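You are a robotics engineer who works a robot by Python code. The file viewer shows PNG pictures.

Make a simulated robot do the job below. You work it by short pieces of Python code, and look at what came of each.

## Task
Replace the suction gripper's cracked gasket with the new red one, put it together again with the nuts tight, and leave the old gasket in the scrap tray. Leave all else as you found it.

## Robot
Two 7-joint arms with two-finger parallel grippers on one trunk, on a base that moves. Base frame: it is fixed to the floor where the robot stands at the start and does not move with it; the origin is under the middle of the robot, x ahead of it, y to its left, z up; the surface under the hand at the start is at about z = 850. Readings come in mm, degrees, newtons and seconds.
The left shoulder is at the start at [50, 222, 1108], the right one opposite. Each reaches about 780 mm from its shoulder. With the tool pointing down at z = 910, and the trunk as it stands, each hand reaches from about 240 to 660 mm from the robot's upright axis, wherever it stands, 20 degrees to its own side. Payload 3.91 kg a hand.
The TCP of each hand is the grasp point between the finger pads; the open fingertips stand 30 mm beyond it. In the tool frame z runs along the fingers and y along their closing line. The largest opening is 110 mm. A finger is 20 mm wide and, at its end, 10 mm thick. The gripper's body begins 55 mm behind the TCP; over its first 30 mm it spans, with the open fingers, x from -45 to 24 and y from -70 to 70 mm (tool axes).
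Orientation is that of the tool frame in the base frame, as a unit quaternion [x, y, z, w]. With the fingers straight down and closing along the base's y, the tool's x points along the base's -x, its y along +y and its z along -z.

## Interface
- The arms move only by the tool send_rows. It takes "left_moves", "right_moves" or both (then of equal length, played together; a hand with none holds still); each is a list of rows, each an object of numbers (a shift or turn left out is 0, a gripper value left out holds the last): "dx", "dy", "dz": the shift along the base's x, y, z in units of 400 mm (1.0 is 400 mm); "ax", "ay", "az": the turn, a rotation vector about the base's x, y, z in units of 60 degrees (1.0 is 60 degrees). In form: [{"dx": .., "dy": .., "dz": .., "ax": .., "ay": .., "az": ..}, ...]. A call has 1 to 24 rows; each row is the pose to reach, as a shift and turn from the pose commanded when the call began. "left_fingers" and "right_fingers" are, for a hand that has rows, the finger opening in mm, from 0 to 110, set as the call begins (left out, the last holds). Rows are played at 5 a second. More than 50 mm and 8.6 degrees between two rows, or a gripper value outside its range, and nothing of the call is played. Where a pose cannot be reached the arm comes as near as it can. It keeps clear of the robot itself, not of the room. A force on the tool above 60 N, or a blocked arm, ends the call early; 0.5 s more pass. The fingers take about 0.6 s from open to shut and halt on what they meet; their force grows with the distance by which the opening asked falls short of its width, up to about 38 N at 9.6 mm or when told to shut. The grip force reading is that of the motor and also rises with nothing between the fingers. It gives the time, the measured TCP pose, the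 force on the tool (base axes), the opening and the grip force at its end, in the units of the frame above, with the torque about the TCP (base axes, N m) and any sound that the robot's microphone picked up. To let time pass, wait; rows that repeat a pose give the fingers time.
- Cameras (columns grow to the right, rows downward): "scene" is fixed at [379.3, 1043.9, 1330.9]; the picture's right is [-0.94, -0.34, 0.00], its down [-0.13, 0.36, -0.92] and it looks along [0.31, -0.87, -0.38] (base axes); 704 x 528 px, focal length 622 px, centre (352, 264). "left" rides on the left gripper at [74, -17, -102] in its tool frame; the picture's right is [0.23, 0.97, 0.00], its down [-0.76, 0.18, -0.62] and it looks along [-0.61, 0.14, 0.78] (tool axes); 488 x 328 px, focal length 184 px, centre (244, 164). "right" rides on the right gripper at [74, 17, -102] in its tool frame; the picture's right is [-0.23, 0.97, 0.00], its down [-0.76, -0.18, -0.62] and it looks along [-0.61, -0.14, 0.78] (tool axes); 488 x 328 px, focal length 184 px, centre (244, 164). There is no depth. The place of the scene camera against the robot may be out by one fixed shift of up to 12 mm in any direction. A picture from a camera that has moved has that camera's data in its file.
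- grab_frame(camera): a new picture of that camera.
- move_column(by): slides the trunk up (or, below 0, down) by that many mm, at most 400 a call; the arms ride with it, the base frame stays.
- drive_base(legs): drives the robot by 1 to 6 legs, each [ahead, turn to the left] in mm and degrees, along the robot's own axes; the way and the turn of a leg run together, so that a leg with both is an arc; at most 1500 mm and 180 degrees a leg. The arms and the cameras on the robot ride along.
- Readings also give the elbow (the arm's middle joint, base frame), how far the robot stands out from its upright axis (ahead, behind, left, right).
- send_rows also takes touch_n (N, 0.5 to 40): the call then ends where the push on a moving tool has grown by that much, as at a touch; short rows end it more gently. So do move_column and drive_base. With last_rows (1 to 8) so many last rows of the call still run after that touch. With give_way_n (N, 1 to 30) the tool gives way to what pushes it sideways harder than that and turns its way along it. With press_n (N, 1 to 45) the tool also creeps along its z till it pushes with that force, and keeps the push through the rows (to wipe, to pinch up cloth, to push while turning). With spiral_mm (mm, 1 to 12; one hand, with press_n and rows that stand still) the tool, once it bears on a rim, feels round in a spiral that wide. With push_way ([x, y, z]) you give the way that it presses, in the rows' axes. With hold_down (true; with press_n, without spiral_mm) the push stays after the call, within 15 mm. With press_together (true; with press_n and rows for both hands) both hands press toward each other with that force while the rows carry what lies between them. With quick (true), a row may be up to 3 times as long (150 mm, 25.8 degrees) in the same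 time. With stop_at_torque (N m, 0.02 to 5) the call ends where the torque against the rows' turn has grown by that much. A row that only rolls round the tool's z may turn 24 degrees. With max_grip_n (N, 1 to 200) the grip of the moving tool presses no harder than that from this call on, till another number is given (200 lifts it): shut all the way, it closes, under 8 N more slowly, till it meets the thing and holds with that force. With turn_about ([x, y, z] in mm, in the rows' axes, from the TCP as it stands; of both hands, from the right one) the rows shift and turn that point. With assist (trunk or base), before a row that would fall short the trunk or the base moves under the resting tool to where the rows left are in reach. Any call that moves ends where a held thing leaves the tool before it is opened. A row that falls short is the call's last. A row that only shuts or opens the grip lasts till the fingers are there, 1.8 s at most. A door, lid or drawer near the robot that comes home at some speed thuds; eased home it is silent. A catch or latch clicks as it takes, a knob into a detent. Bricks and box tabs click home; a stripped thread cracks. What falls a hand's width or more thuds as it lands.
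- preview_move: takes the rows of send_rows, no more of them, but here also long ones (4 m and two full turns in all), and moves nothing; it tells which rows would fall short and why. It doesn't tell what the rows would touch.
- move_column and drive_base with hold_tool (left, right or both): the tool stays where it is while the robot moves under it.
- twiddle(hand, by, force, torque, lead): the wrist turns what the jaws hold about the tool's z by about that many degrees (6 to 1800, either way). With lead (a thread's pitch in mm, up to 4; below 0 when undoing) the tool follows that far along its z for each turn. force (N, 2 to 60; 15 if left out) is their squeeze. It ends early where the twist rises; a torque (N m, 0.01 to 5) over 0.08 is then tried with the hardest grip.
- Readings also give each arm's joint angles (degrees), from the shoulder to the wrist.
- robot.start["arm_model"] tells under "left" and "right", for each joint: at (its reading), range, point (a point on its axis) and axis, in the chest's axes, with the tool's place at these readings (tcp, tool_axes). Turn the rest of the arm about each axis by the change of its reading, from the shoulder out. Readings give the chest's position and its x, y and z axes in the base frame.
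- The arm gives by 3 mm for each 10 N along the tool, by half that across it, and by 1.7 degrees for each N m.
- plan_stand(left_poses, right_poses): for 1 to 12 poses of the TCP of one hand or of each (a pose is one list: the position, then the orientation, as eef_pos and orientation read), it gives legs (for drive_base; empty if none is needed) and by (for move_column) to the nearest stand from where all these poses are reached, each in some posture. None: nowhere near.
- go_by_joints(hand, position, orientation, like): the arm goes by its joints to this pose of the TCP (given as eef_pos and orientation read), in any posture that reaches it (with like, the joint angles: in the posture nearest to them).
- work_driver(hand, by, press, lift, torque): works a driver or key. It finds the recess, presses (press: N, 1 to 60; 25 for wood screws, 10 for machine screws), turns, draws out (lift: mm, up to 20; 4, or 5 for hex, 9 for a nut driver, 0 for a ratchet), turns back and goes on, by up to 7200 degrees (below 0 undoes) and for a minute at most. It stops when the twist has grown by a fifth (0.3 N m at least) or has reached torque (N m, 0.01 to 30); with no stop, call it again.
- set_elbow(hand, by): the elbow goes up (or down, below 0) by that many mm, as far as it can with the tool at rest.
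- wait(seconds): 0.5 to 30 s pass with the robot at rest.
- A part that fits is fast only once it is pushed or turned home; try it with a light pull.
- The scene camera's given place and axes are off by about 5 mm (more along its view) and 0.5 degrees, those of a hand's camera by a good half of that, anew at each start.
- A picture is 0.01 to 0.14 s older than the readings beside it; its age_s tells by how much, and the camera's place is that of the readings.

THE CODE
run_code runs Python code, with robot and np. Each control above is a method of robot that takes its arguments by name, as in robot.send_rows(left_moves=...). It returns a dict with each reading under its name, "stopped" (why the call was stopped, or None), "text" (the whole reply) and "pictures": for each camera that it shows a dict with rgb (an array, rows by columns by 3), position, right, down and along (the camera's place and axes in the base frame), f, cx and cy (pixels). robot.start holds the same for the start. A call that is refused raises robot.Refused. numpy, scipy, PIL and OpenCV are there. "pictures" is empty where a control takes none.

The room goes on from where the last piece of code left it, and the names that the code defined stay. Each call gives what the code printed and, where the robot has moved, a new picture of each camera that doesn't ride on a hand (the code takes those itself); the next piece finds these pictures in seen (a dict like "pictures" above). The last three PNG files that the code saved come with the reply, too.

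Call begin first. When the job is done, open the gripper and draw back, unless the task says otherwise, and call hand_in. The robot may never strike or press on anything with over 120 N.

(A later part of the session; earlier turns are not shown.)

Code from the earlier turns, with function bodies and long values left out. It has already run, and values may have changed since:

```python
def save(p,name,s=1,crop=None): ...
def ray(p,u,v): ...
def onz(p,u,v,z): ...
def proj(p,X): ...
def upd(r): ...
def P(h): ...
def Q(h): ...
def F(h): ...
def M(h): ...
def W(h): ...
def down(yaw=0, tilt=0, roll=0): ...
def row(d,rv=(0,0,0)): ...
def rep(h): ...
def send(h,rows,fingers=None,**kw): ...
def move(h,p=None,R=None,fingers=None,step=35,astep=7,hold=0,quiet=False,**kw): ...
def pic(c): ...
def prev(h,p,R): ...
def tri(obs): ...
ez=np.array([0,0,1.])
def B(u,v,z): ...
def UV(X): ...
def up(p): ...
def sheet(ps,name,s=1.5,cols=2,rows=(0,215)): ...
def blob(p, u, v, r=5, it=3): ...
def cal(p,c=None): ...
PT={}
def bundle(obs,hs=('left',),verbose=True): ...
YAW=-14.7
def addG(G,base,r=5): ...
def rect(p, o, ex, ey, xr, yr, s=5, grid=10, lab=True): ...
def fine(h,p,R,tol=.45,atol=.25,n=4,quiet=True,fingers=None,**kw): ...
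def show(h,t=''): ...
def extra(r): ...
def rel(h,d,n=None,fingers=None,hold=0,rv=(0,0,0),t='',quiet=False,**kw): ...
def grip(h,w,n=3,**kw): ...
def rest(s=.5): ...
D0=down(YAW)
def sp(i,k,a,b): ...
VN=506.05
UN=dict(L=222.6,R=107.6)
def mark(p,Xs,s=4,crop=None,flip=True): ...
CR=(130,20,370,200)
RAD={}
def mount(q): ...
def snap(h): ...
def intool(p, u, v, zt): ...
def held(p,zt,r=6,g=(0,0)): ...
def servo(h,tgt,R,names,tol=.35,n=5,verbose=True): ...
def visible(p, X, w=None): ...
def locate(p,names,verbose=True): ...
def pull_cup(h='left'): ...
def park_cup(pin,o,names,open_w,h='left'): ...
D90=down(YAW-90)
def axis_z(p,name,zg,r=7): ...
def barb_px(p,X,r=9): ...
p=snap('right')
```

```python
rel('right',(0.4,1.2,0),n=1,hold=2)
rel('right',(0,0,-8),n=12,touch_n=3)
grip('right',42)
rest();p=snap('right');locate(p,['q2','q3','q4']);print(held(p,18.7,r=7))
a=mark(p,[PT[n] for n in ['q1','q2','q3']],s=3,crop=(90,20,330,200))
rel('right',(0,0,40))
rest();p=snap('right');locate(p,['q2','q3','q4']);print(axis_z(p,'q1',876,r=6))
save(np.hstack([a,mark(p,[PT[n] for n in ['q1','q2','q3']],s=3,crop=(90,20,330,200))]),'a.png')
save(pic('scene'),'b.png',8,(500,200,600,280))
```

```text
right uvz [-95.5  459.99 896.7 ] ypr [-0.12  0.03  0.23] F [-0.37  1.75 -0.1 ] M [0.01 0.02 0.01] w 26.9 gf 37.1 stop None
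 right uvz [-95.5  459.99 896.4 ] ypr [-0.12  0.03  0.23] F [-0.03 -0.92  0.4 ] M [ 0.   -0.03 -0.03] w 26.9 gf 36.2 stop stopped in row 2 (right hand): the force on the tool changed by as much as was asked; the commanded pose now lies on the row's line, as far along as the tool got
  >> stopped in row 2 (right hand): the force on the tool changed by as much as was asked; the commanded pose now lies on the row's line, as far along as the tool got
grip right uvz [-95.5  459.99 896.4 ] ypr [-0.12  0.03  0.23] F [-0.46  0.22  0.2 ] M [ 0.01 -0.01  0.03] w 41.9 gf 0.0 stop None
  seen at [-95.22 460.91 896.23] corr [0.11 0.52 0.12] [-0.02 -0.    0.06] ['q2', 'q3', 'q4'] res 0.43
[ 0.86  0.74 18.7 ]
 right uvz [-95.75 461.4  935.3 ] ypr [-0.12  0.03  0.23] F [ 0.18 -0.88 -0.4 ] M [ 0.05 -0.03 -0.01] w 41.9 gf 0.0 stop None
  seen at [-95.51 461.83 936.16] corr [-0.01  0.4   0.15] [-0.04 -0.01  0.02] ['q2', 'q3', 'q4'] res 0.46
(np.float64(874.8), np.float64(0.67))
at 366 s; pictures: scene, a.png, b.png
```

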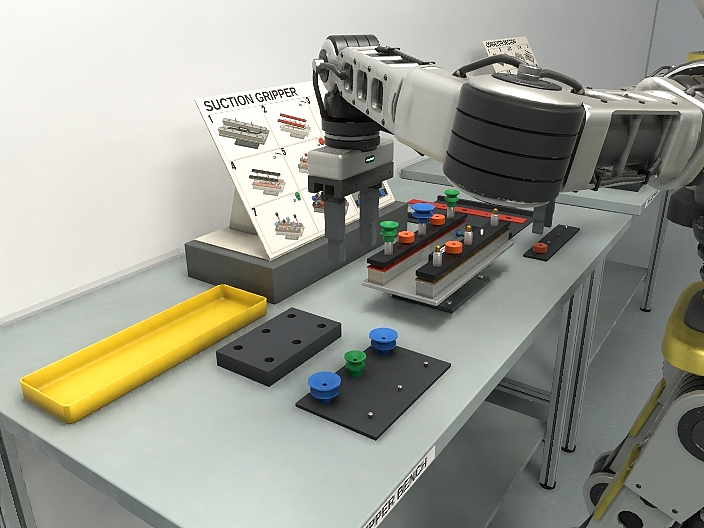

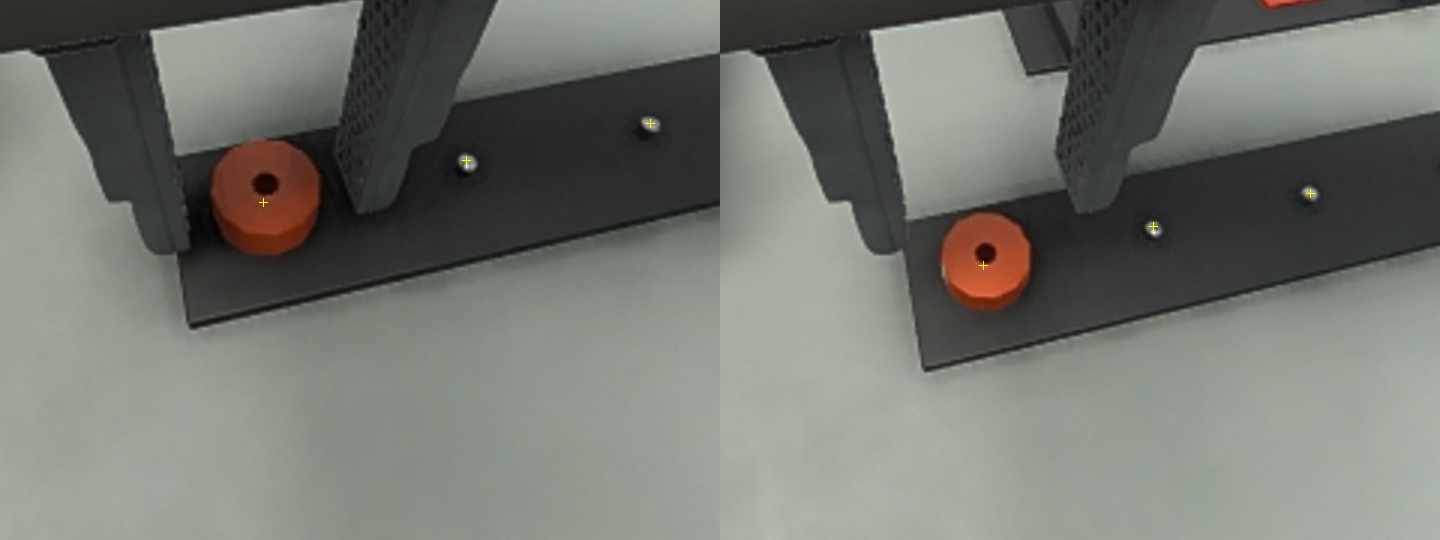

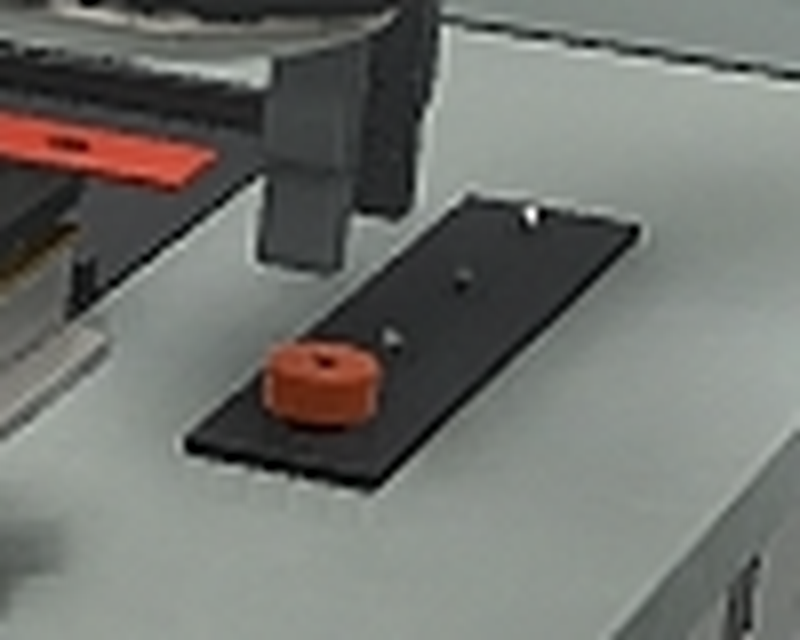

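```python
move('right',B(-95,470,1060),D0,quiet=True)
move('right',B(UN['L'],VN,1060),D90,fingers=44,quiet=True)
ASM=['NL','FL','FR','fM','fL','fR']
move('right',B(UN['L'],VN,1020),D90,quiet=True)
p1=servo('right',B(UN['L'],VN,1020),D90,ASM,tol=1,n=3)
rel('right',(0,0,-32),n=4,touch_n=5)
p=servo('right',B(UN['L']-.2,VN-.3,987),D90,ASM,tol=.5,n=4)
save(np.hstack([mark(q,[PT[n] for n in ASM],s=3,crop=CR) for q in (p1,p)]),'a.png')
grip('right',0,n=4,max_grip_n=200)
for i in range(12):
    rel('right',(0,0,0),rv=(0,0,5 if i<6 else 15),n=2 if i<6 else 3,hold=1)
```

```text
seen at [ 222.27  505.53 1019.28] corr [-0.11 -0.44 -0.55] [-0.    0.02  0.06] ['NL', 'FL', 'fL'] res 0.2
  servo 1 err [0.33 0.52 0.72] a [ 0.28 -0.21 -0.05]
 right uvz [224.57 505.67 988.7 ] ypr [-90.    -0.27  -0.21] F [-0.17  0.15  0.3 ] M [-0.02 -0.04 -0.01] w 43.8 gf 0.1 stop None
  seen at [222.2  505.42 986.81] corr [-1.02 -0.95 -0.56] [ 0.01  0.06 -0.03] ['NL', 'FL'] res 0.21
  servo 1 err [0.2  0.33 0.19] a [ 0.27 -0.2  -0.06]
grip right uvz [223.55 506.14 987.1 ] ypr [-90.    -0.34  -0.12] F [-2.14  1.7   0.8 ] M [0.01 0.02 0.02] w 26.8 gf 37.9 stop None
 right uvz [223.36 505.78 986.4 ] ypr [-85.44  -0.1   -0.23] F [0.03 0.92 1.3 ] M [ 0.08  0.01 -0.29] w 26.8 gf 37.9 stop None
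 right uvz [223.33 505.68 986.4 ] ypr [-80.41  -0.25  -0.23] F [-0.02  0.73  0.5 ] M [-0.   -0.01 -0.21] w 26.5 gf 36.6 stop None
 right uvz [223.72 505.58 986.4 ] ypr [-75.14  -0.08  -0.24] F [ 2.56 -0.88 -0.2 ] M [ 0.02  0.03 -0.1 ] w 25.9 gf 34.5 stop None
 right uvz [223.14 505.73 986.4 ] ypr [-70.03  -0.14  -0.49] F [ 0.53 -2.72  0.  ] M [-0.04 -0.01 -0.1 ] w 25.2 gf 31.9 stop None
 right uvz [223.6  505.51 986.4 ] ypr [-66.05  -0.14  -0.34] F [ 0.57 -3.35 -0.5 ] M [ 0.11 -0.05 -0.53] w 25.2 gf 31.8 stop None
 right uvz [223.5  505.53 986.4 ] ypr [-61.17  -0.03  -0.41] F [-0.26 -5.31 -0.2 ] M [-0.02  0.01 -0.6 ] w 25.1 gf 31.6 stop None
 right uvz [223.33 505.27 986.5 ] ypr [-45.4    0.07  -0.57] F [-0.39 -6.2   0.6 ] M [ 0.18 -0.15 -0.38] w 25.2 gf 31.7 stop None
 right uvz [223.6  505.51 985.9 ] ypr [-30.07  -0.02  -0.36] F [-0.02 -4.03 -0.6 ] M [ 0.07 -0.09 -0.17] w 25.2 gf 31.0 stop None
 right uvz [223.47 505.44 985.9 ] ypr [-15.21   0.13  -0.39] F [-0.64 -5.21 -1.2 ] M [ 0.02  0.03 -0.18] w 25.2 gf 31.1 stop None
 right uvz [223.11 505.22 986.  ] ypr [ 0.11 -0.04 -0.34] F [ 0.01 -1.55 -0.2 ] M [ 0.18 -0.1  -0.15] w 25.2 gf 31.6 stop None
 right uvz [223.75 506.09 986.7 ] ypr [14.93  0.   -0.23] F [-1.76 -3.16  0.4 ] M [ 0.16 -0.06 -0.09] w 25.2 gf 31.7 stop None
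 right uvz [223.58 506.24 986.8 ] ypr [30.1   0.37 -0.18] F [-2.89 -4.72  0.1 ] M [ 0.17 -0.06 -0.1 ] w 25.2 gf 31.7 stop None
at 388 s; pictures: scene, a.png
```

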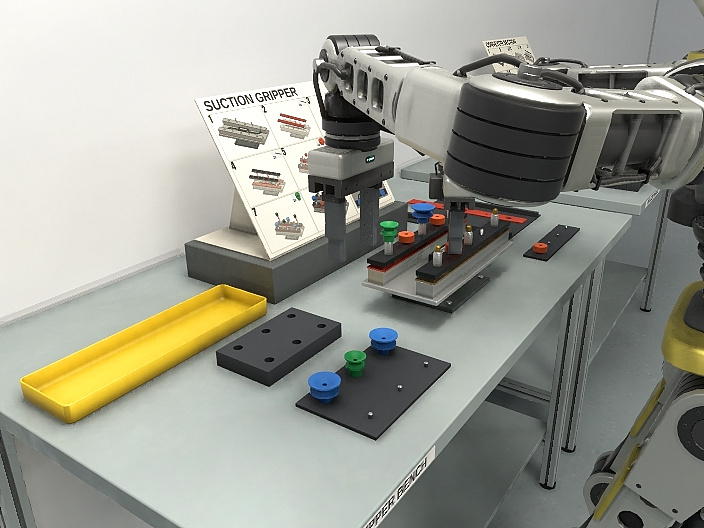

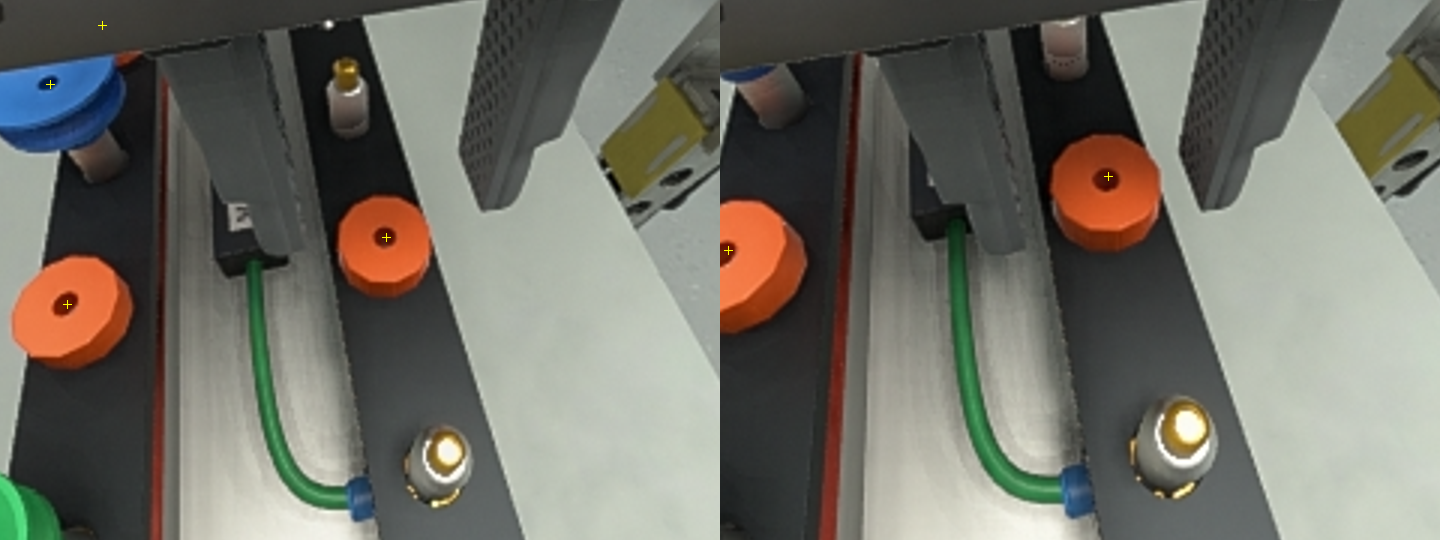

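```python
grip('right',40)
rel('right',(0,0,0),rv=(0,0,-120),n=15,hold=1)
p=servo('right',B(UN['L']-.1,VN-.3,987),D90,['NL','FL'],tol=.5,n=3)
r=upd(robot.twiddle(hand='right',by=-1800,force=15,lead=-1.0)); show('right'); extra(r)
rest();p=snap('right')
save(mark(p,[PT[n] for n in ASM],s=3,crop=CR),'a.png')
```

```text
grip right uvz [223.48 506.26 986.8 ] ypr [30.1   0.26 -0.2 ] F [0.   0.41 0.5 ] M [-0.    0.03 -0.03] w 40.4 gf 0.0 stop None
 right uvz [222.84 507.36 986.6 ] ypr [-89.84  -0.2   -0.3 ] F [ 0.65 -0.69  0.3 ] M [-0.01 -0.02  0.01] w 40.4 gf 0.0 stop None
  seen at [222.97 506.03 987.75] corr [-0.6  -1.12  0.26] [-0.01 -0.02 -0.06] ['NL', 'FL'] res 0.1
  servo 2 err [-0.47 -0.28 -0.75] a [-0.11  0.15 -0.17]
 right uvz [222.51 506.1  991.4 ] ypr [59.37  0.42  0.17] F [-0.67  0.59  0.  ] M [ 0.    0.04 -0.03] w 42.1 gf 0.1 stop None
  >> fingers rolled: -1050.0 | strokes: 7
at 467 s; pictures: scene, a.png
```

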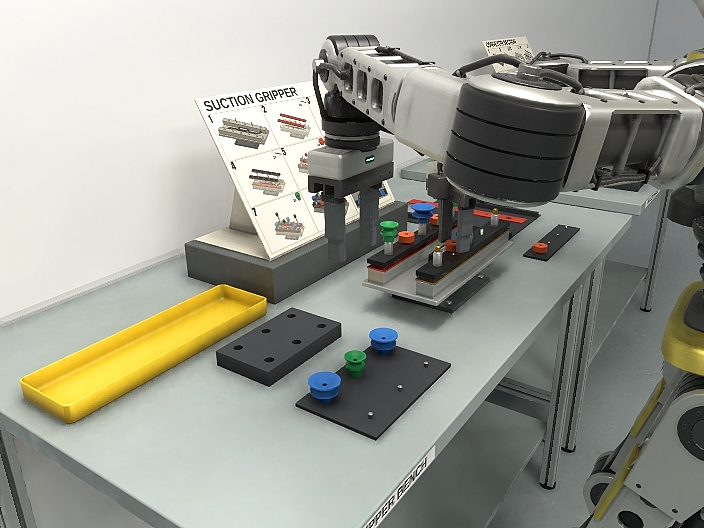

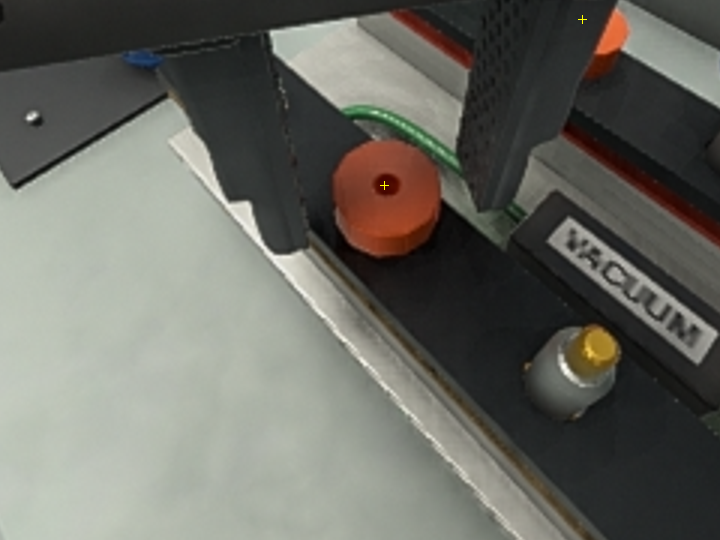

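```python
rel('right',(0,0,0),rv=(0,0,-149.5),n=19,hold=1)
p=servo('right',B(UN['L']-.1,VN-.3,990),D90,['FL'],tol=.5,n=3)
r=upd(robot.twiddle(hand='right',by=-1080,force=15,lead=-1.0)); show('right'); extra(r)
rest();p=snap('right')
save(mark(p,[PT[n] for n in ASM],s=3,crop=CR),'a.png')
```

```text
right uvz [224.04 506.42 992.  ] ypr [-90.25   0.59   0.17] F [-0.36  0.2   0.3 ] M [-0.01 -0.02  0.  ] w 42.1 gf 0.0 stop None
  seen at [222.69 505.79 990.33] corr [-0.73 -1.79 -0.06] [-0.    0.02 -0.04] ['FL'] res 0.05
  servo 1 err [-0.19 -0.04 -0.33] a [ 0.01  0.39 -0.02]
 right uvz [223.54 505.31 996.2 ] ypr [60.09  0.11  0.04] F [-0.15 -0.17  0.7 ] M [-0.    0.02  0.03] w 25.5 gf 14.7 stop it has come off its thread and is still held
  >> fingers rolled: -330.0 | strokes: 3 | stopped: it has come off its thread and is still held
at 494 s; pictures: scene, a.png
```

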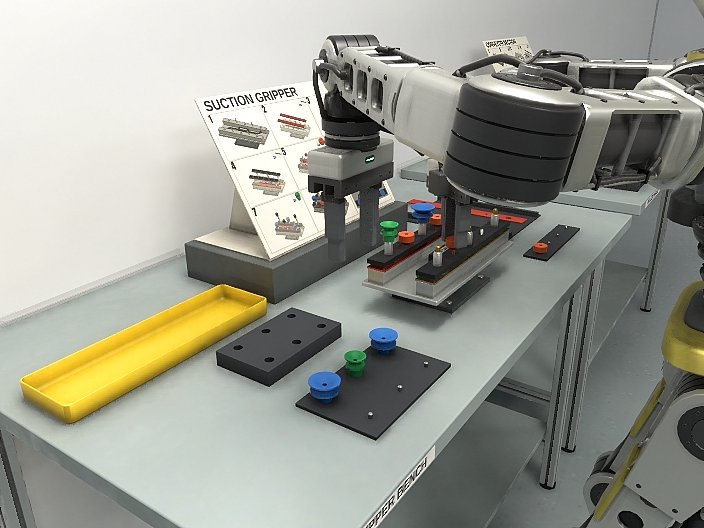

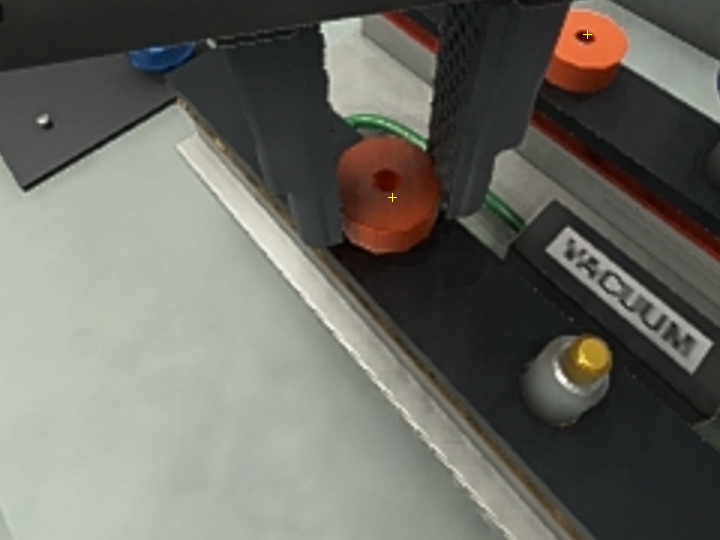

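```python
rel('right',(0,0,12),n=6,hold=1)
move('right',B(222.6,506,1050),down(YAW+25),quiet=True)
move('right',B(200,520,1050),D0,quiet=True)
rest();p=snap('right');o=held(p,18.5,r=7);print(o);PSTUD=[p]
move('right',B(-154.2,461.4,1050),D0,quiet=True)
move('right',B(-154.2,461.4,912),D0,quiet=True)
T=PT['q2']*[1,1,0]-D0.apply([o[0],o[1],0])
p=servo('right',T+ez*905,D0,['q3','q4'],tol=.5,n=4)
rel('right',(0,0,-16),n=16,touch_n=3)
rest();p=snap('right');locate(p,['q3','q4']);print(held(p,18.5,r=7))
save(np.hstack([mark(q,[PT[n] for n in ['q1','q2','q3']],s=3,crop=CR) for q in (PSTUD[0],p)]),'a.png')
```

```text
right uvz [ 223.09  505.95 1007.8 ] ypr [60.09  0.11  0.04] F [-0.58  0.56  0.3 ] M [-0.02  0.04  0.03] w 25.3 gf 36.5 stop None
[ 0.24  0.34 18.5 ]
  seen at [-154.39  461.81  905.83] corr [ 0.33  0.04 -0.01] [-0.02  0.    0.07] ['q3', 'q4'] res 0.2
  servo 2 err [-0.19 -0.19 -0.83] a [-0.44  0.12 -0.03]
 right uvz [-154.64  459.17  893.4 ] ypr [0.11 0.06 0.45] F [ 0.35 -1.02  0.7 ] M [-0.01  0.    0.02] w 25.3 gf 36.2 stop stopped in row 14 (right hand): the force on the tool changed by as much as was asked; the commanded pose now lies on the row's line, as far along as the tool got
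  >> stopped in row 14 (right hand): the force on the tool changed by as much as was asked; the commanded pose now lies on the row's line, as far along as the tool got
  seen at [-154.78  461.14  894.07] corr [0.31 0.65 0.45] [-0.12  0.02  0.05] ['q3', 'q4'] res 0.34
[ 0.14  0.21 18.5 ]
at 510 s; pictures: scene, a.png
```

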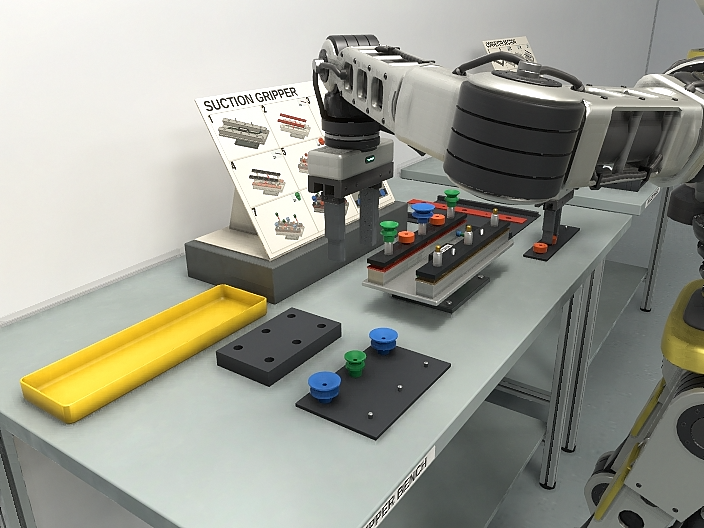

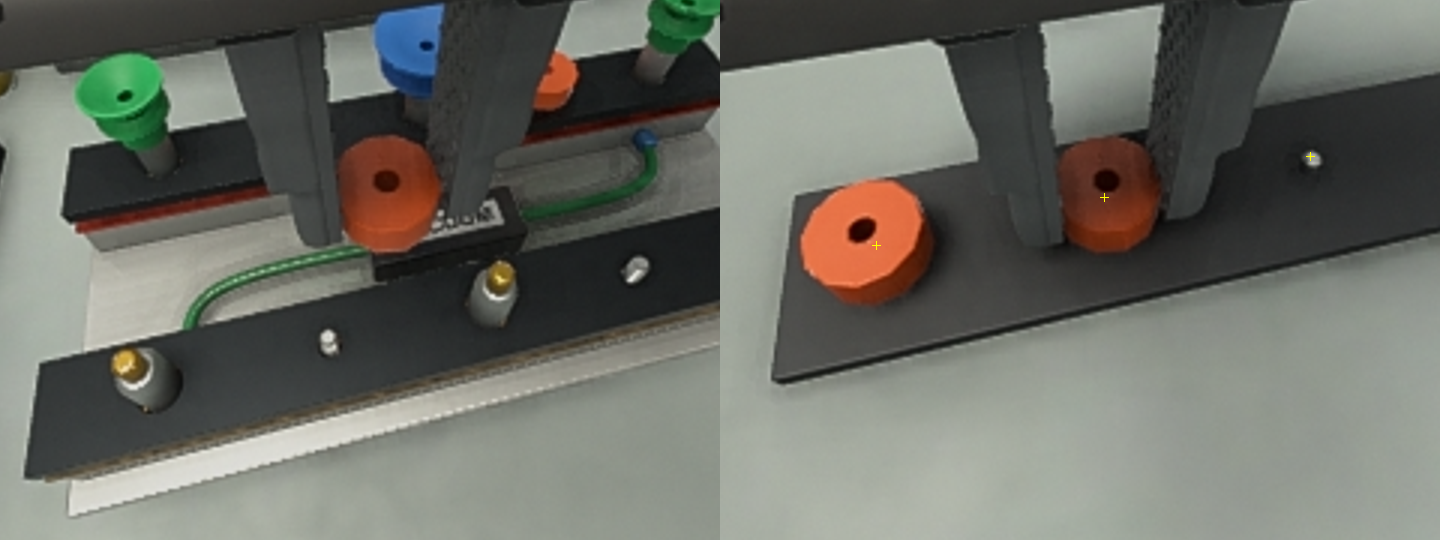

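```python
grip('right',42); rel('right',(0,0,40))
rest();PN=snap('right');locate(PN,['q3','q4']);print(axis_z(PN,'q2',875,r=6),axis_z(PN,'q1',875,r=6))
move('right',B(-150,470,1060),D0,quiet=True)
move('right',B(136,VN,1060),D90,fingers=6,quiet=True)
move('right',B(136,VN,992),D90,quiet=True)
FAR=['FL','FR','fM','fL','fR']
p=servo('right',B(136,VN,990),D90,FAR,tol=1,n=2)
rel('right',(0,0,-14),n=20,touch_n=3); rest(); p=snap('right'); locate(p,FAR)
rel('right',(0,0,70))
move('right',B(165,VN,1060),D90,fingers=48,quiet=True); rest(); pb=snap('right'); locate(pb,FAR)
save(mark(pb,[PT[n] for n in FAR],s=3,crop=(60,0,420,200)),'a.png')
```

```text
grip right uvz [-154.74  459.2   893.4 ] ypr [-0.    0.06  0.45] F [-0.53  0.35 -0.1 ] M [0.03 0.01 0.01] w 42.1 gf 0.1 stop None
 right uvz [-155.34  461.63  934.9 ] ypr [0.11 0.06 0.45] F [ 0.49  0.29 -0.8 ] M [-0.02  0.01 -0.04] w 42.1 gf 0.0 stop None
  seen at [-154.86  461.35  934.62] corr [ 0.52  0.38 -0.08] [ 0.02 -0.02  0.12] ['q3', 'q4'] res 0.18
(np.float64(874.55), np.float64(0.39)) (np.float64(874.05), np.float64(0.65))
  seen at [136.19 506.22 991.21] corr [-0.73 -0.63 -0.26] [0.03 0.01 0.  ] ['FR', 'fM'] res 0.15
  servo 1 err [-0.19 -0.17 -1.21] a [-0.1  -0.24 -0.3 ]
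 right uvz [138.04 504.9  979.  ] ypr [-89.84  -0.02  -0.16] F [-0.56 -0.58  0.5 ] M [0.   0.01 0.03] w 6.1 gf 0.1 stop stopped in row 20 (right hand): the force on the tool changed by as much as was asked; the commanded pose now lies on the row's line, as far along as the tool got
  >> stopped in row 20 (right hand): the force on the tool changed by as much as was asked; the commanded pose now lies on the row's line, as far along as the tool got
  seen at [137.81 505.76 978.79] corr [0. 0. 0.] [0. 0. 0.] [] res None
 right uvz [ 138.45  506.45 1048.3 ] ypr [-89.84   0.14  -0.18] F [ 0.03  0.1  -0.3 ] M [ 0.    0.01 -0.01] w 6.1 gf 0.1 stop None
  seen at [ 164.31  505.48 1060.57] corr [ 0.11 -1.2  -0.08] [0.02 0.04 0.12] ['FL', 'FR', 'fM'] res 0.11
at 527 s; pictures: scene, a.png
```

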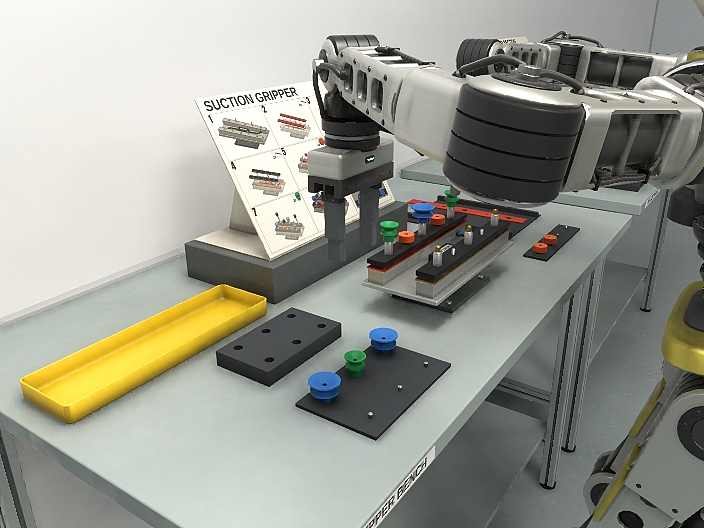

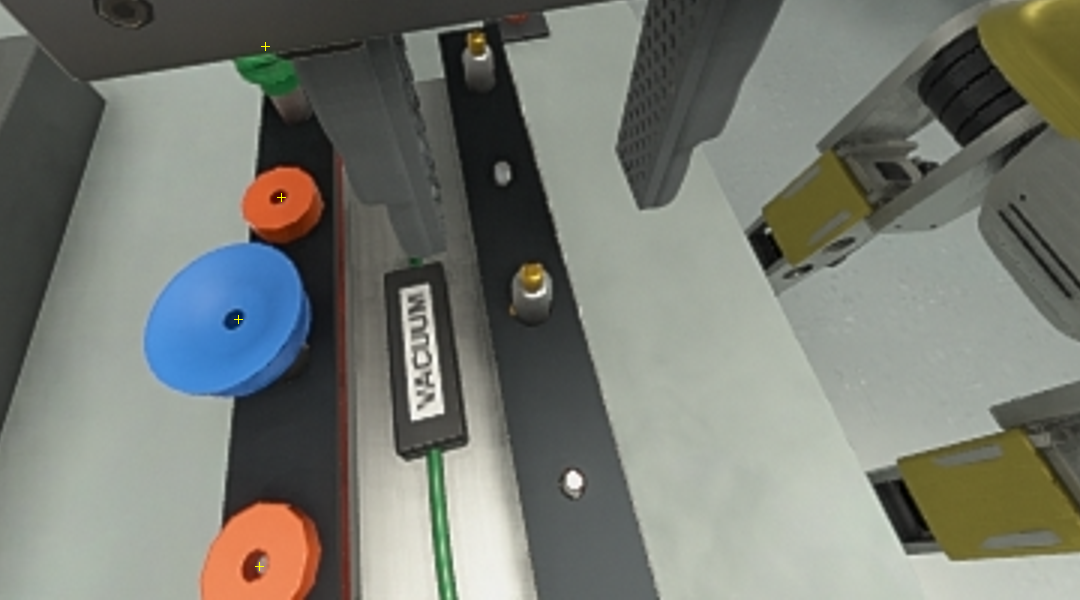

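```python
move('right',B(165.1,VN,1000),D90,quiet=True)
p=servo('right',B(165.1,VN,1000),D90,FAR,tol=.8,n=3)
rel('right',(-1,0,-30),n=10,touch_n=4)
p=servo('right',B(165.1,VN-.2,970),D90,FAR,tol=.5,n=4)
a=mark(p,[PT[n] for n in FAR],s=3,crop=(130,0,380,200))
grip('right',0,n=4,max_grip_n=200)
rest();p=snap('right');locate(p,FAR);show('right');PBAR=p
save(np.hstack([a,mark(p,[PT[n] for n in FAR],s=3,crop=(130,0,380,200))]),'a.png')
```

```text
seen at [ 164.57  506.16 1000.64] corr [-0.17 -0.96 -0.07] [ 0.02 -0.01 -0.07] ['FL', 'fM'] res 0.13
  servo 1 err [ 0.53 -0.11 -0.64] a [0.04 0.36 0.24]
 right uvz [163.53 507.1  971.1 ] ypr [-90.25   0.04   0.32] F [0.  0.  0.6] M [0.01 0.03 0.01] w 48.5 gf 0.0 stop None
  seen at [166.75 505.79 968.51] corr [0. 0. 0.] [0. 0. 0.] [] res None
  servo 3 err [-1.65  0.06  1.49] a [ 0.3  -0.12 -0.18]
grip right uvz [166.64 505.56 968.5 ] ypr [-89.77  -0.05   0.25] F [-0.25 -0.55  2.6 ] M [0.01 0.07 0.02] w 33.9 gf 38.0 stop None
  seen at [165.43 505.34 968.88] corr [-0.5  -0.18 -0.03] [-0.    0.   -0.03] ['FL'] res 0.02
 right uvz [166.64 505.56 968.4 ] ypr [-89.77  -0.05   0.25] F [ 0.1  -0.03  2.7 ] M [-0.03  0.01 -0.01] w 33.9 gf 37.9 stop None
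at 537 s; pictures: scene, a.png
```

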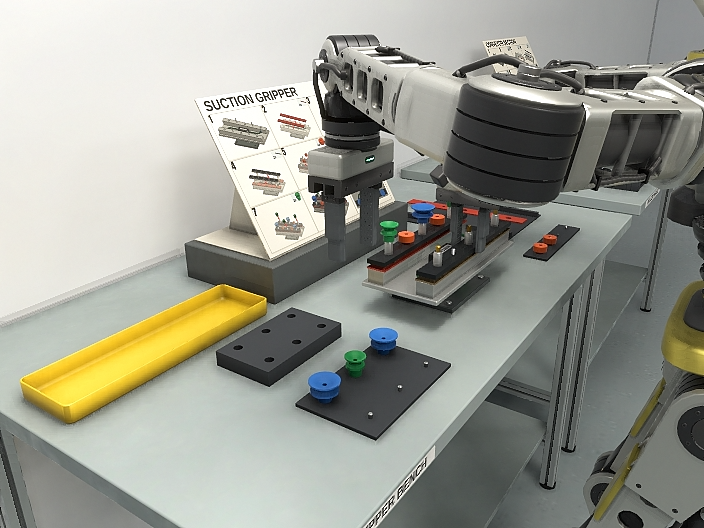

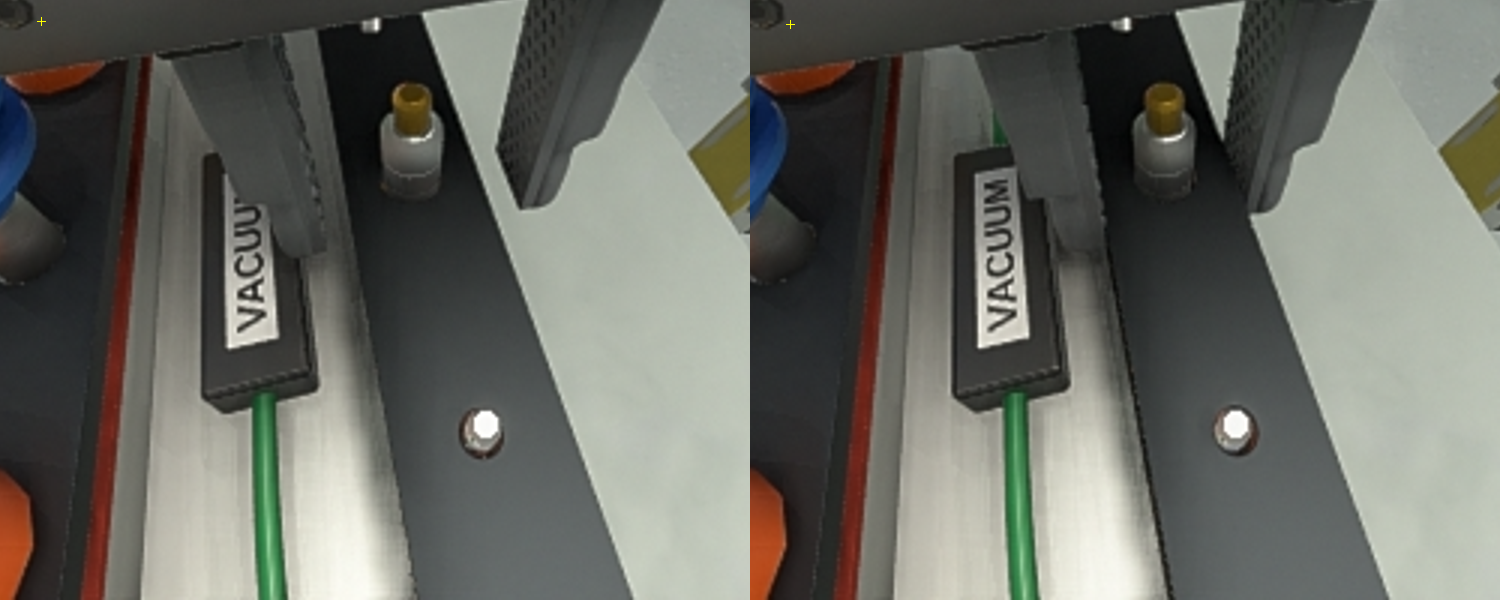

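```python
for i in range(3): rel('right',(0,0,3),n=3,hold=1)
p=snap('right');locate(p,FAR)
save(mark(p,[PT[n] for n in FAR],s=3,crop=(130,0,380,200)),'a.png')
save(pic('scene'),'b.png',7,(400,190,530,310))
```

```text
right uvz [166.58 506.1  970.3 ] ypr [-89.77   0.02   0.16] F [ 0.32  0.02 -2.6 ] M [-0.03  0.03 -0.01] w 33.9 gf 37.9 stop None
 right uvz [166.65 505.97 974.2 ] ypr [-89.77   0.02   0.16] F [-0.31  0.8  -2.1 ] M [ 0.01  0.01 -0.01] w 33.9 gf 38.3 stop None
 right uvz [165.67 504.99 977.1 ] ypr [-89.77   0.02   0.16] F [ 0.05  0.19 -2.3 ] M [ 0.   -0.02  0.02] w 33.9 gf 37.7 stop None
  seen at [164.61 504.73 976.45] corr [-0.09 -0.74 -0.44] [ 0.04  0.   -0.12] ['FL', 'fM'] res 0.17
at 539 s; pictures: scene, a.png, b.png
```

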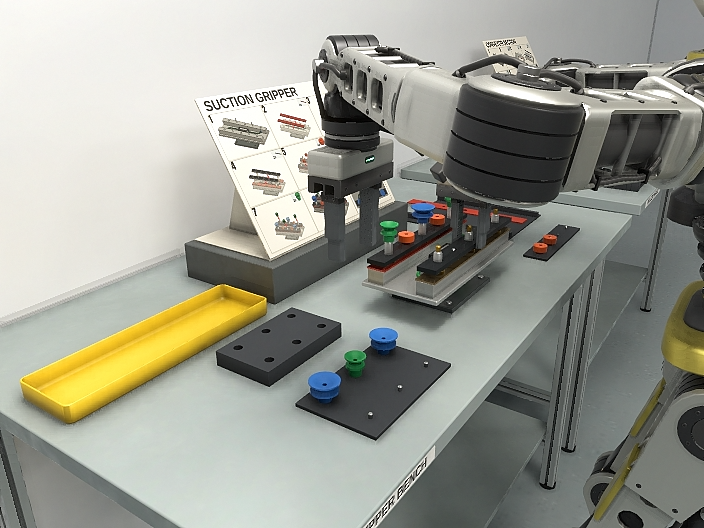

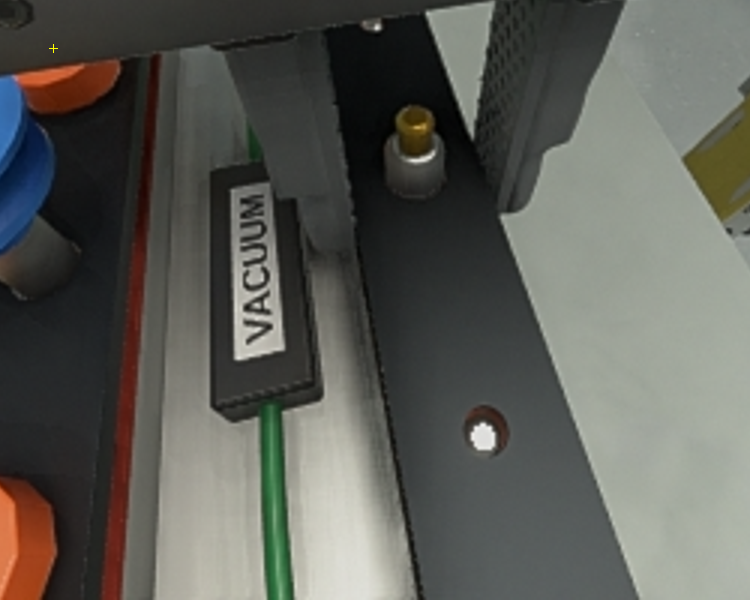

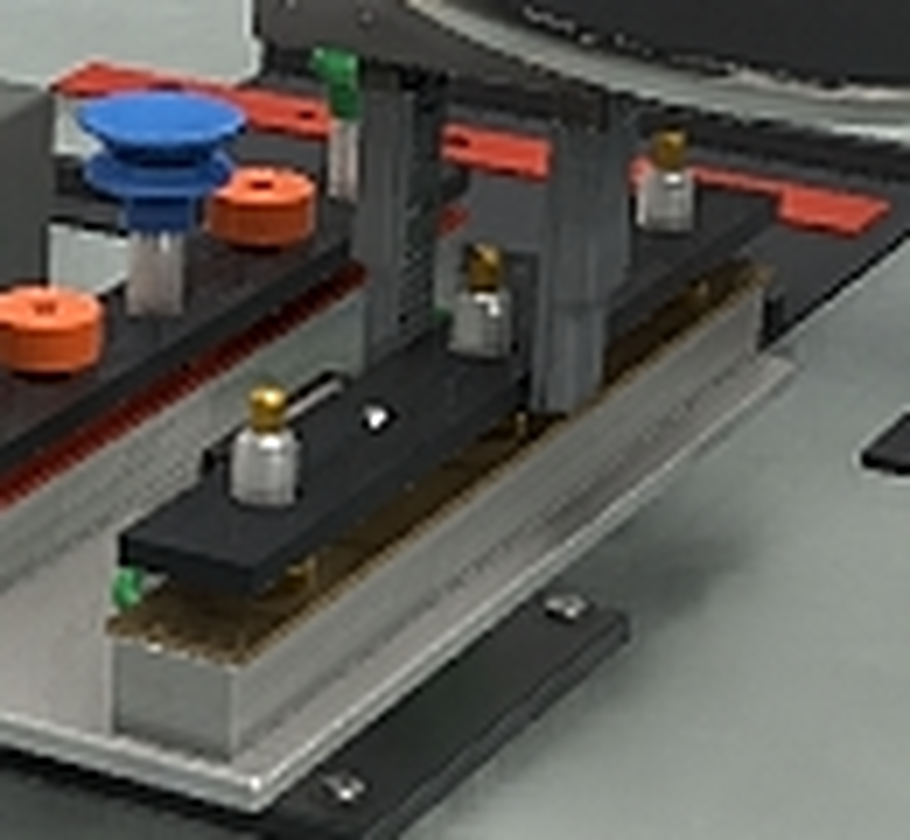

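```python
rel('right',(0.3,0.7,4),n=3,hold=1)
for i in range(6):
    r=rel('right',(0,0,6),n=4,hold=1,touch_n=4)
    if r['stopped']: break
p=snap('right');locate(p,FAR)
save(mark(p,[PT[n] for n in FAR],s=3,crop=(130,0,380,200)),'a.png')
save(pic('scene'),'b.png',7,(400,170,530,300))
```

```text
right uvz [165.4  504.75 979.3 ] ypr [-89.77   0.02   0.16] F [-1.55 -0.01 -2.3 ] M [-0.01  0.03  0.  ] w 33.9 gf 38.1 stop None
 right uvz [166.5 505.8 986.1] ypr [-89.77   0.02   0.16] F [ 0.21 -0.37 -1.9 ] M [ 0.01 -0.   -0.01] w 33.9 gf 37.6 stop None
 right uvz [165.92 505.54 993.  ] ypr [-89.77   0.02   0.16] F [ 0.19 -0.46 -2.7 ] M [-0.01  0.02  0.03] w 33.9 gf 38.1 stop None
 right uvz [166.27 506.9  999.1 ] ypr [-89.77   0.02   0.16] F [-0.5   0.44 -2.7 ] M [-0.01 -0.02  0.01] w 33.9 gf 38.0 stop None
 right uvz [ 166.83  507.06 1006.3 ] ypr [-89.77   0.02   0.16] F [-0.44  1.46 -1.9 ] M [-0.   -0.01  0.01] w 33.9 gf 38.3 stop None
 right uvz [ 165.45  505.36 1011.7 ] ypr [-89.77   0.02   0.16] F [ 0.  0. -2.] M [ 0.06 -0.02  0.  ] w 33.9 gf 37.8 stop None
 right uvz [ 164.64  503.81 1016.6 ] ypr [-89.77   0.02   0.16] F [-0.13 -0.48 -2.1 ] M [0.   0.01 0.02] w 33.9 gf 38.1 stop None
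  seen at [ 164.31  504.83 1016.57] corr [-0.67  0.71  0.08] [ 0.02 -0.05 -0.04] ['FL', 'FR', 'fM'] res 0.13
at 548 s; pictures: scene, a.png, b.png
```

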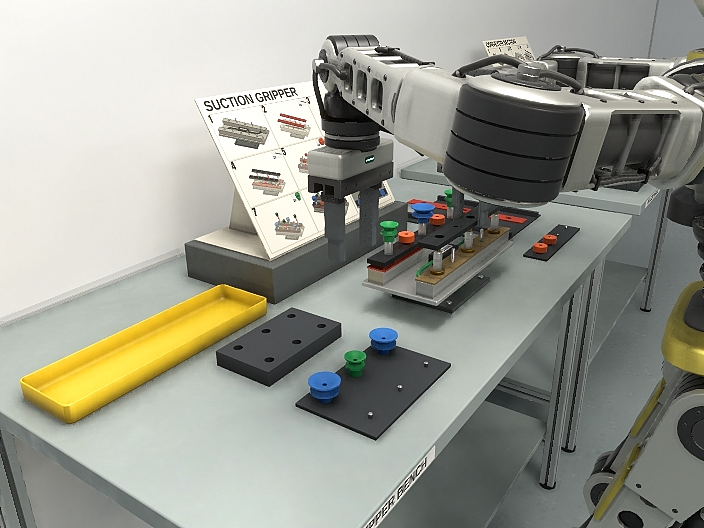

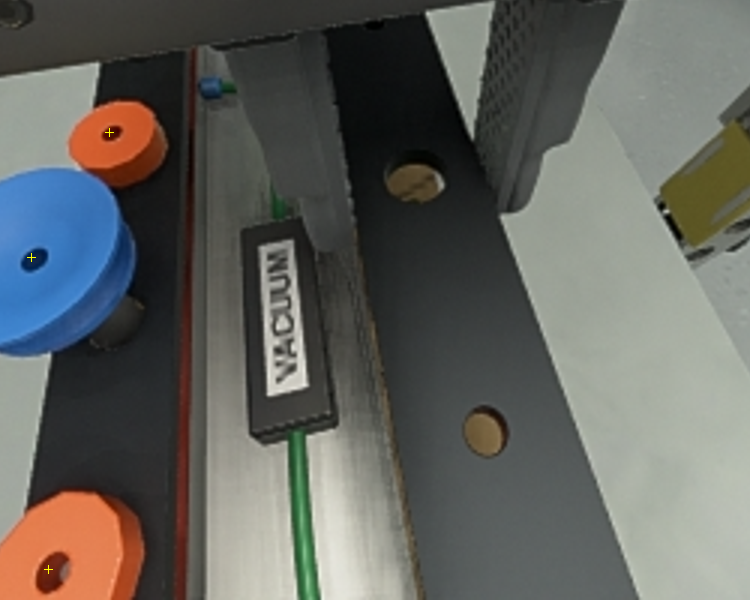

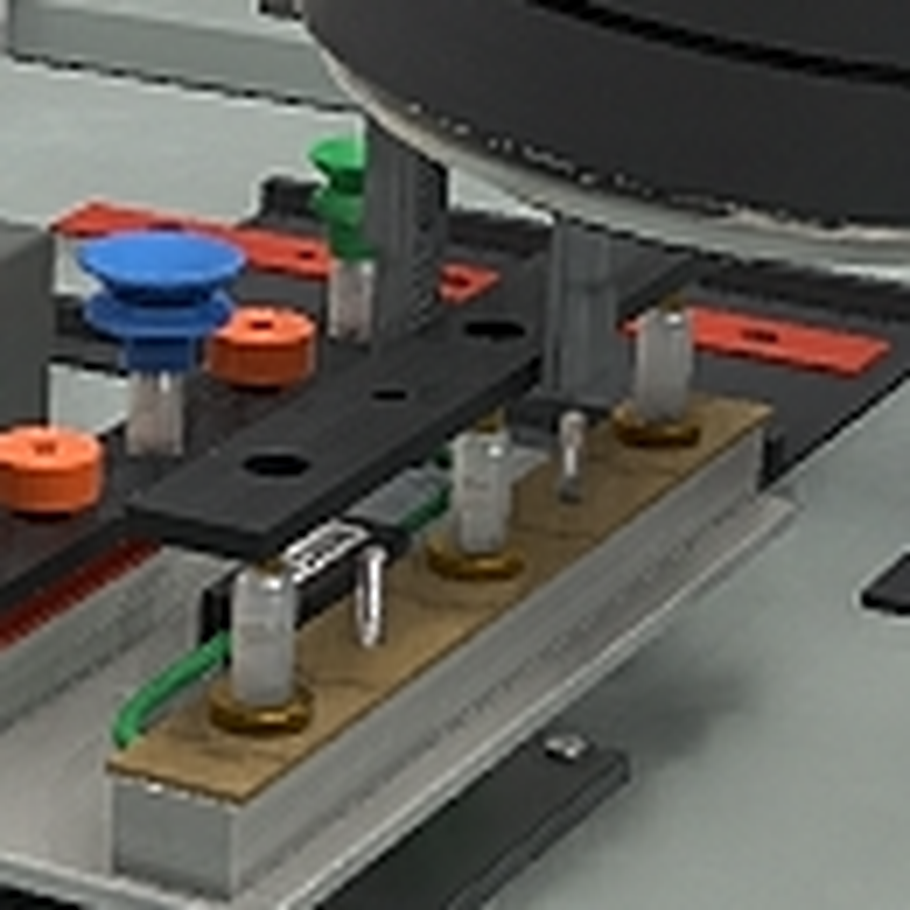

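```python
move('right',B(165,VN,1065),D90,quiet=True)
move('right',B(-100,530,1065),D90,quiet=True,step=25)
move('right',B(-203,600,1040),D0,quiet=True,step=25,astep=5)
move('right',B(-203,680,960),D0,quiet=True,step=25)
move('right',B(-203,680,905),D0,quiet=True,step=15,hold=1)
GK=['g1','g2','g3','g4','g5'];RAD.update(g1=6.5,g3=6.5,g5=6.5,g2=3.7,g4=3.7)
rest();p=snap('right');locate(p,GK);show('right')
save(mark(p,[PT[n] for n in GK],s=3,crop=(60,0,420,200)),'a.png')
```

```text
seen at [-204.99  681.14  905.28] corr [-0.73  1.11  0.24] [-0.03  0.01  0.14] ['g1', 'g2'] res 0.08
 right uvz [-203.25  679.41  905.3 ] ypr [-0.01  0.31 -0.27] F [-0.19  0.05 -1.9 ] M [-0.02  0.01 -0.01] w 33.9 gf 38.0 stop None
at 559 s; pictures: scene, a.png
```

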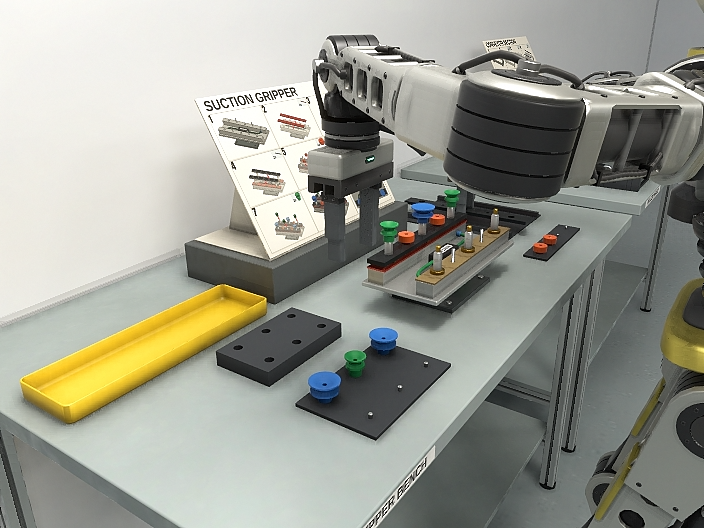

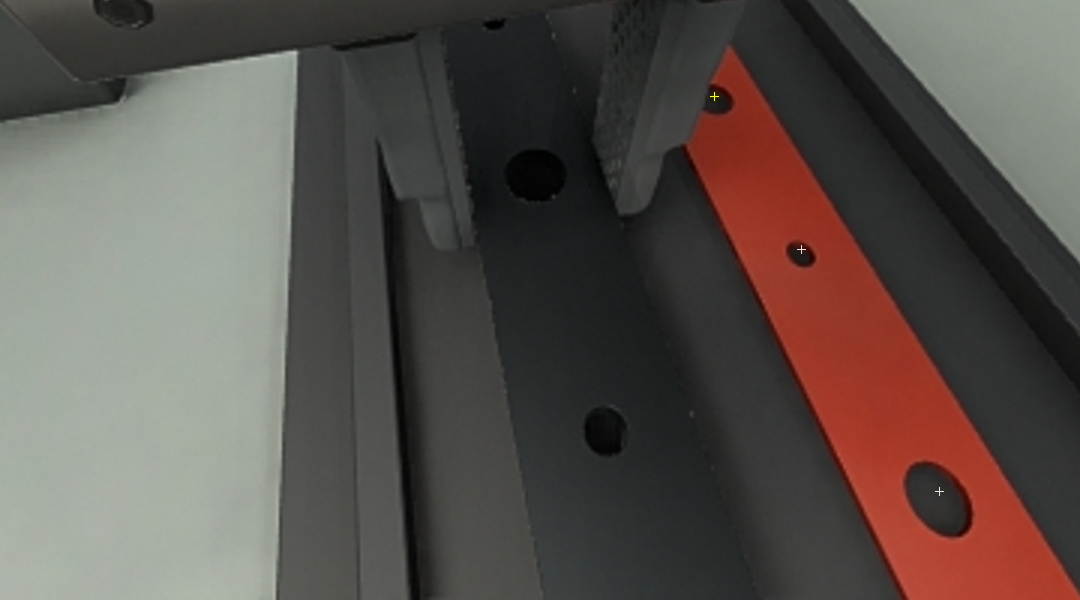

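```python
rel('right',(0,0,-24),n=24,touch_n=3)
rest();p=snap('right');locate(p,GK);show('right')
```

```text
right uvz [-203.68  682.11  884.8 ] ypr [-0.01  0.31 -0.27] F [ 0.99 -0.16 -1.1 ] M [-0.   -0.01  0.01] w 33.9 gf 38.3 stop stopped in row 23 (right hand): the force on the tool changed by as much as was asked; the commanded pose now lies on the row's line, as far along as the tool got
  >> stopped in row 23 (right hand): the force on the tool changed by as much as was asked; the commanded pose now lies on the row's line, as far along as the tool got
  seen at [-204.8   682.06  884.81] corr [-0.08 -0.09  0.25] [-0.01  0.05  0.07] ['g1', 'g2'] res 0.14
 right uvz [-203.65  682.21  884.9 ] ypr [-0.01  0.31 -0.27] F [ 0.6  -0.47 -1.8 ] M [-0.03  0.02 -0.03] w 33.9 gf 38.0 stop None
at 565 s; pictures: scene
```

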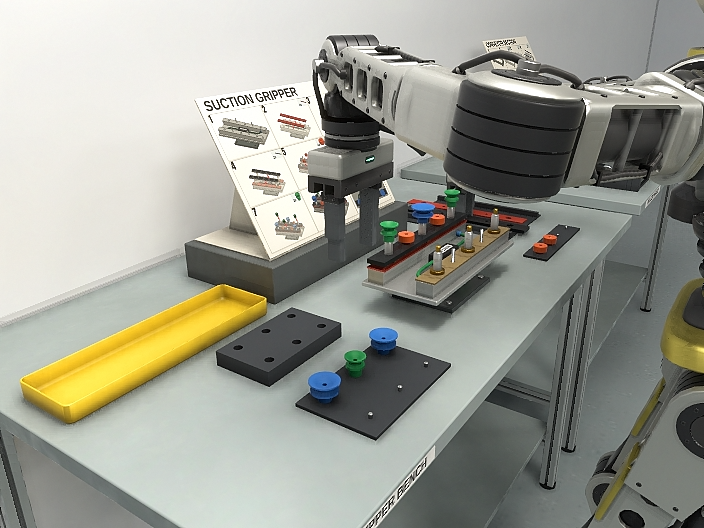

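```python
grip('right',44)
rest();PBAR2=snap('right');locate(PBAR2,GK)
rel('right',(0,0,70))
rest();p=snap('right');locate(p,GK)
a=mark(p,[PT[n] for n in GK],s=3,crop=(130,0,380,200))
move('right',B(-230,560,1060),D0,quiet=True)
move('left',B(280,520,1060),D0,fingers=34,quiet=True)
SV=[]
for (u,v,z,yw) in [(280,520,1050,0),(222,540,1050,0),(165,520,1050,0),(107,540,1050,0),(50,520,1050,0),(165,506,1050,-90),(240,506,1050,-60),(100,506,1050,45)]:
    move('left',B(u,v,z),down(YAW+yw),quiet=True,hold=1);rest();q=snap('left');locate(q,FAR);SV.append(q)
sheet(SV[:6],'b.png')
save(a,'a.png')
```

```text
grip right uvz [-203.93  680.73  884.6 ] ypr [-0.01  0.31 -0.27] F [ 0.32  0.02 -0.1 ] M [-0.    0.02  0.01] w 43.8 gf 0.0 stop None
  seen at [-203.97  681.99  884.8 ] corr [-0.32  0.26  0.57] [-0.03  0.06  0.12] ['g1', 'g2'] res 0.15
 right uvz [-202.33  680.93  954.6 ] ypr [-0.01  0.31 -0.27] F [ 0.78  0.62 -0.8 ] M [-0.02 -0.03  0.  ] w 43.8 gf 0.0 stop None
  seen at [-203.97  681.8   954.07] corr [-0.98  0.27  0.16] [-0.05  0.02  0.06] ['g1', 'g2'] res 0.06
  seen at [ 279.3   520.36 1051.  ] corr [ 0.36  0.09 -0.08] [ 0.04 -0.01  0.05] ['FR'] res 0.05
  seen at [ 220.83  541.03 1049.84] corr [ 0.77 -0.22 -0.26] [0.09 0.01 0.02] ['FL', 'FR', 'fR'] res 0.06
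  seen at [ 164.75  520.3  1051.06] corr [0. 0. 0.] [0. 0. 0.] [] res None
  seen at [ 107.92  539.58 1048.26] corr [1.04 1.32 0.14] [ 0.02 -0.05  0.02] ['FL', 'FR', 'fL'] res 0.14
  seen at [  51.39  519.69 1051.59] corr [-0.72  0.23 -0.15] [-0.07  0.03 -0.08] ['FL'] res 0.12
  seen at [ 164.89  506.89 1047.54] corr [-1.54  0.08  0.03] [-0.03  0.01 -0.08] ['FL', 'fM'] res 0.06
  seen at [ 238.4   504.36 1050.86] corr [-0.52  0.23  0.09] [-0.01 -0.02 -0.05] ['fL'] res 0.07
  seen at [  99.29  506.25 1049.8 ] corr [-0.11  0.05  0.01] [-0.01 -0.   -0.01] ['fR'] res 0.01
at 588 s; pictures: scene, b.png, a.png
```

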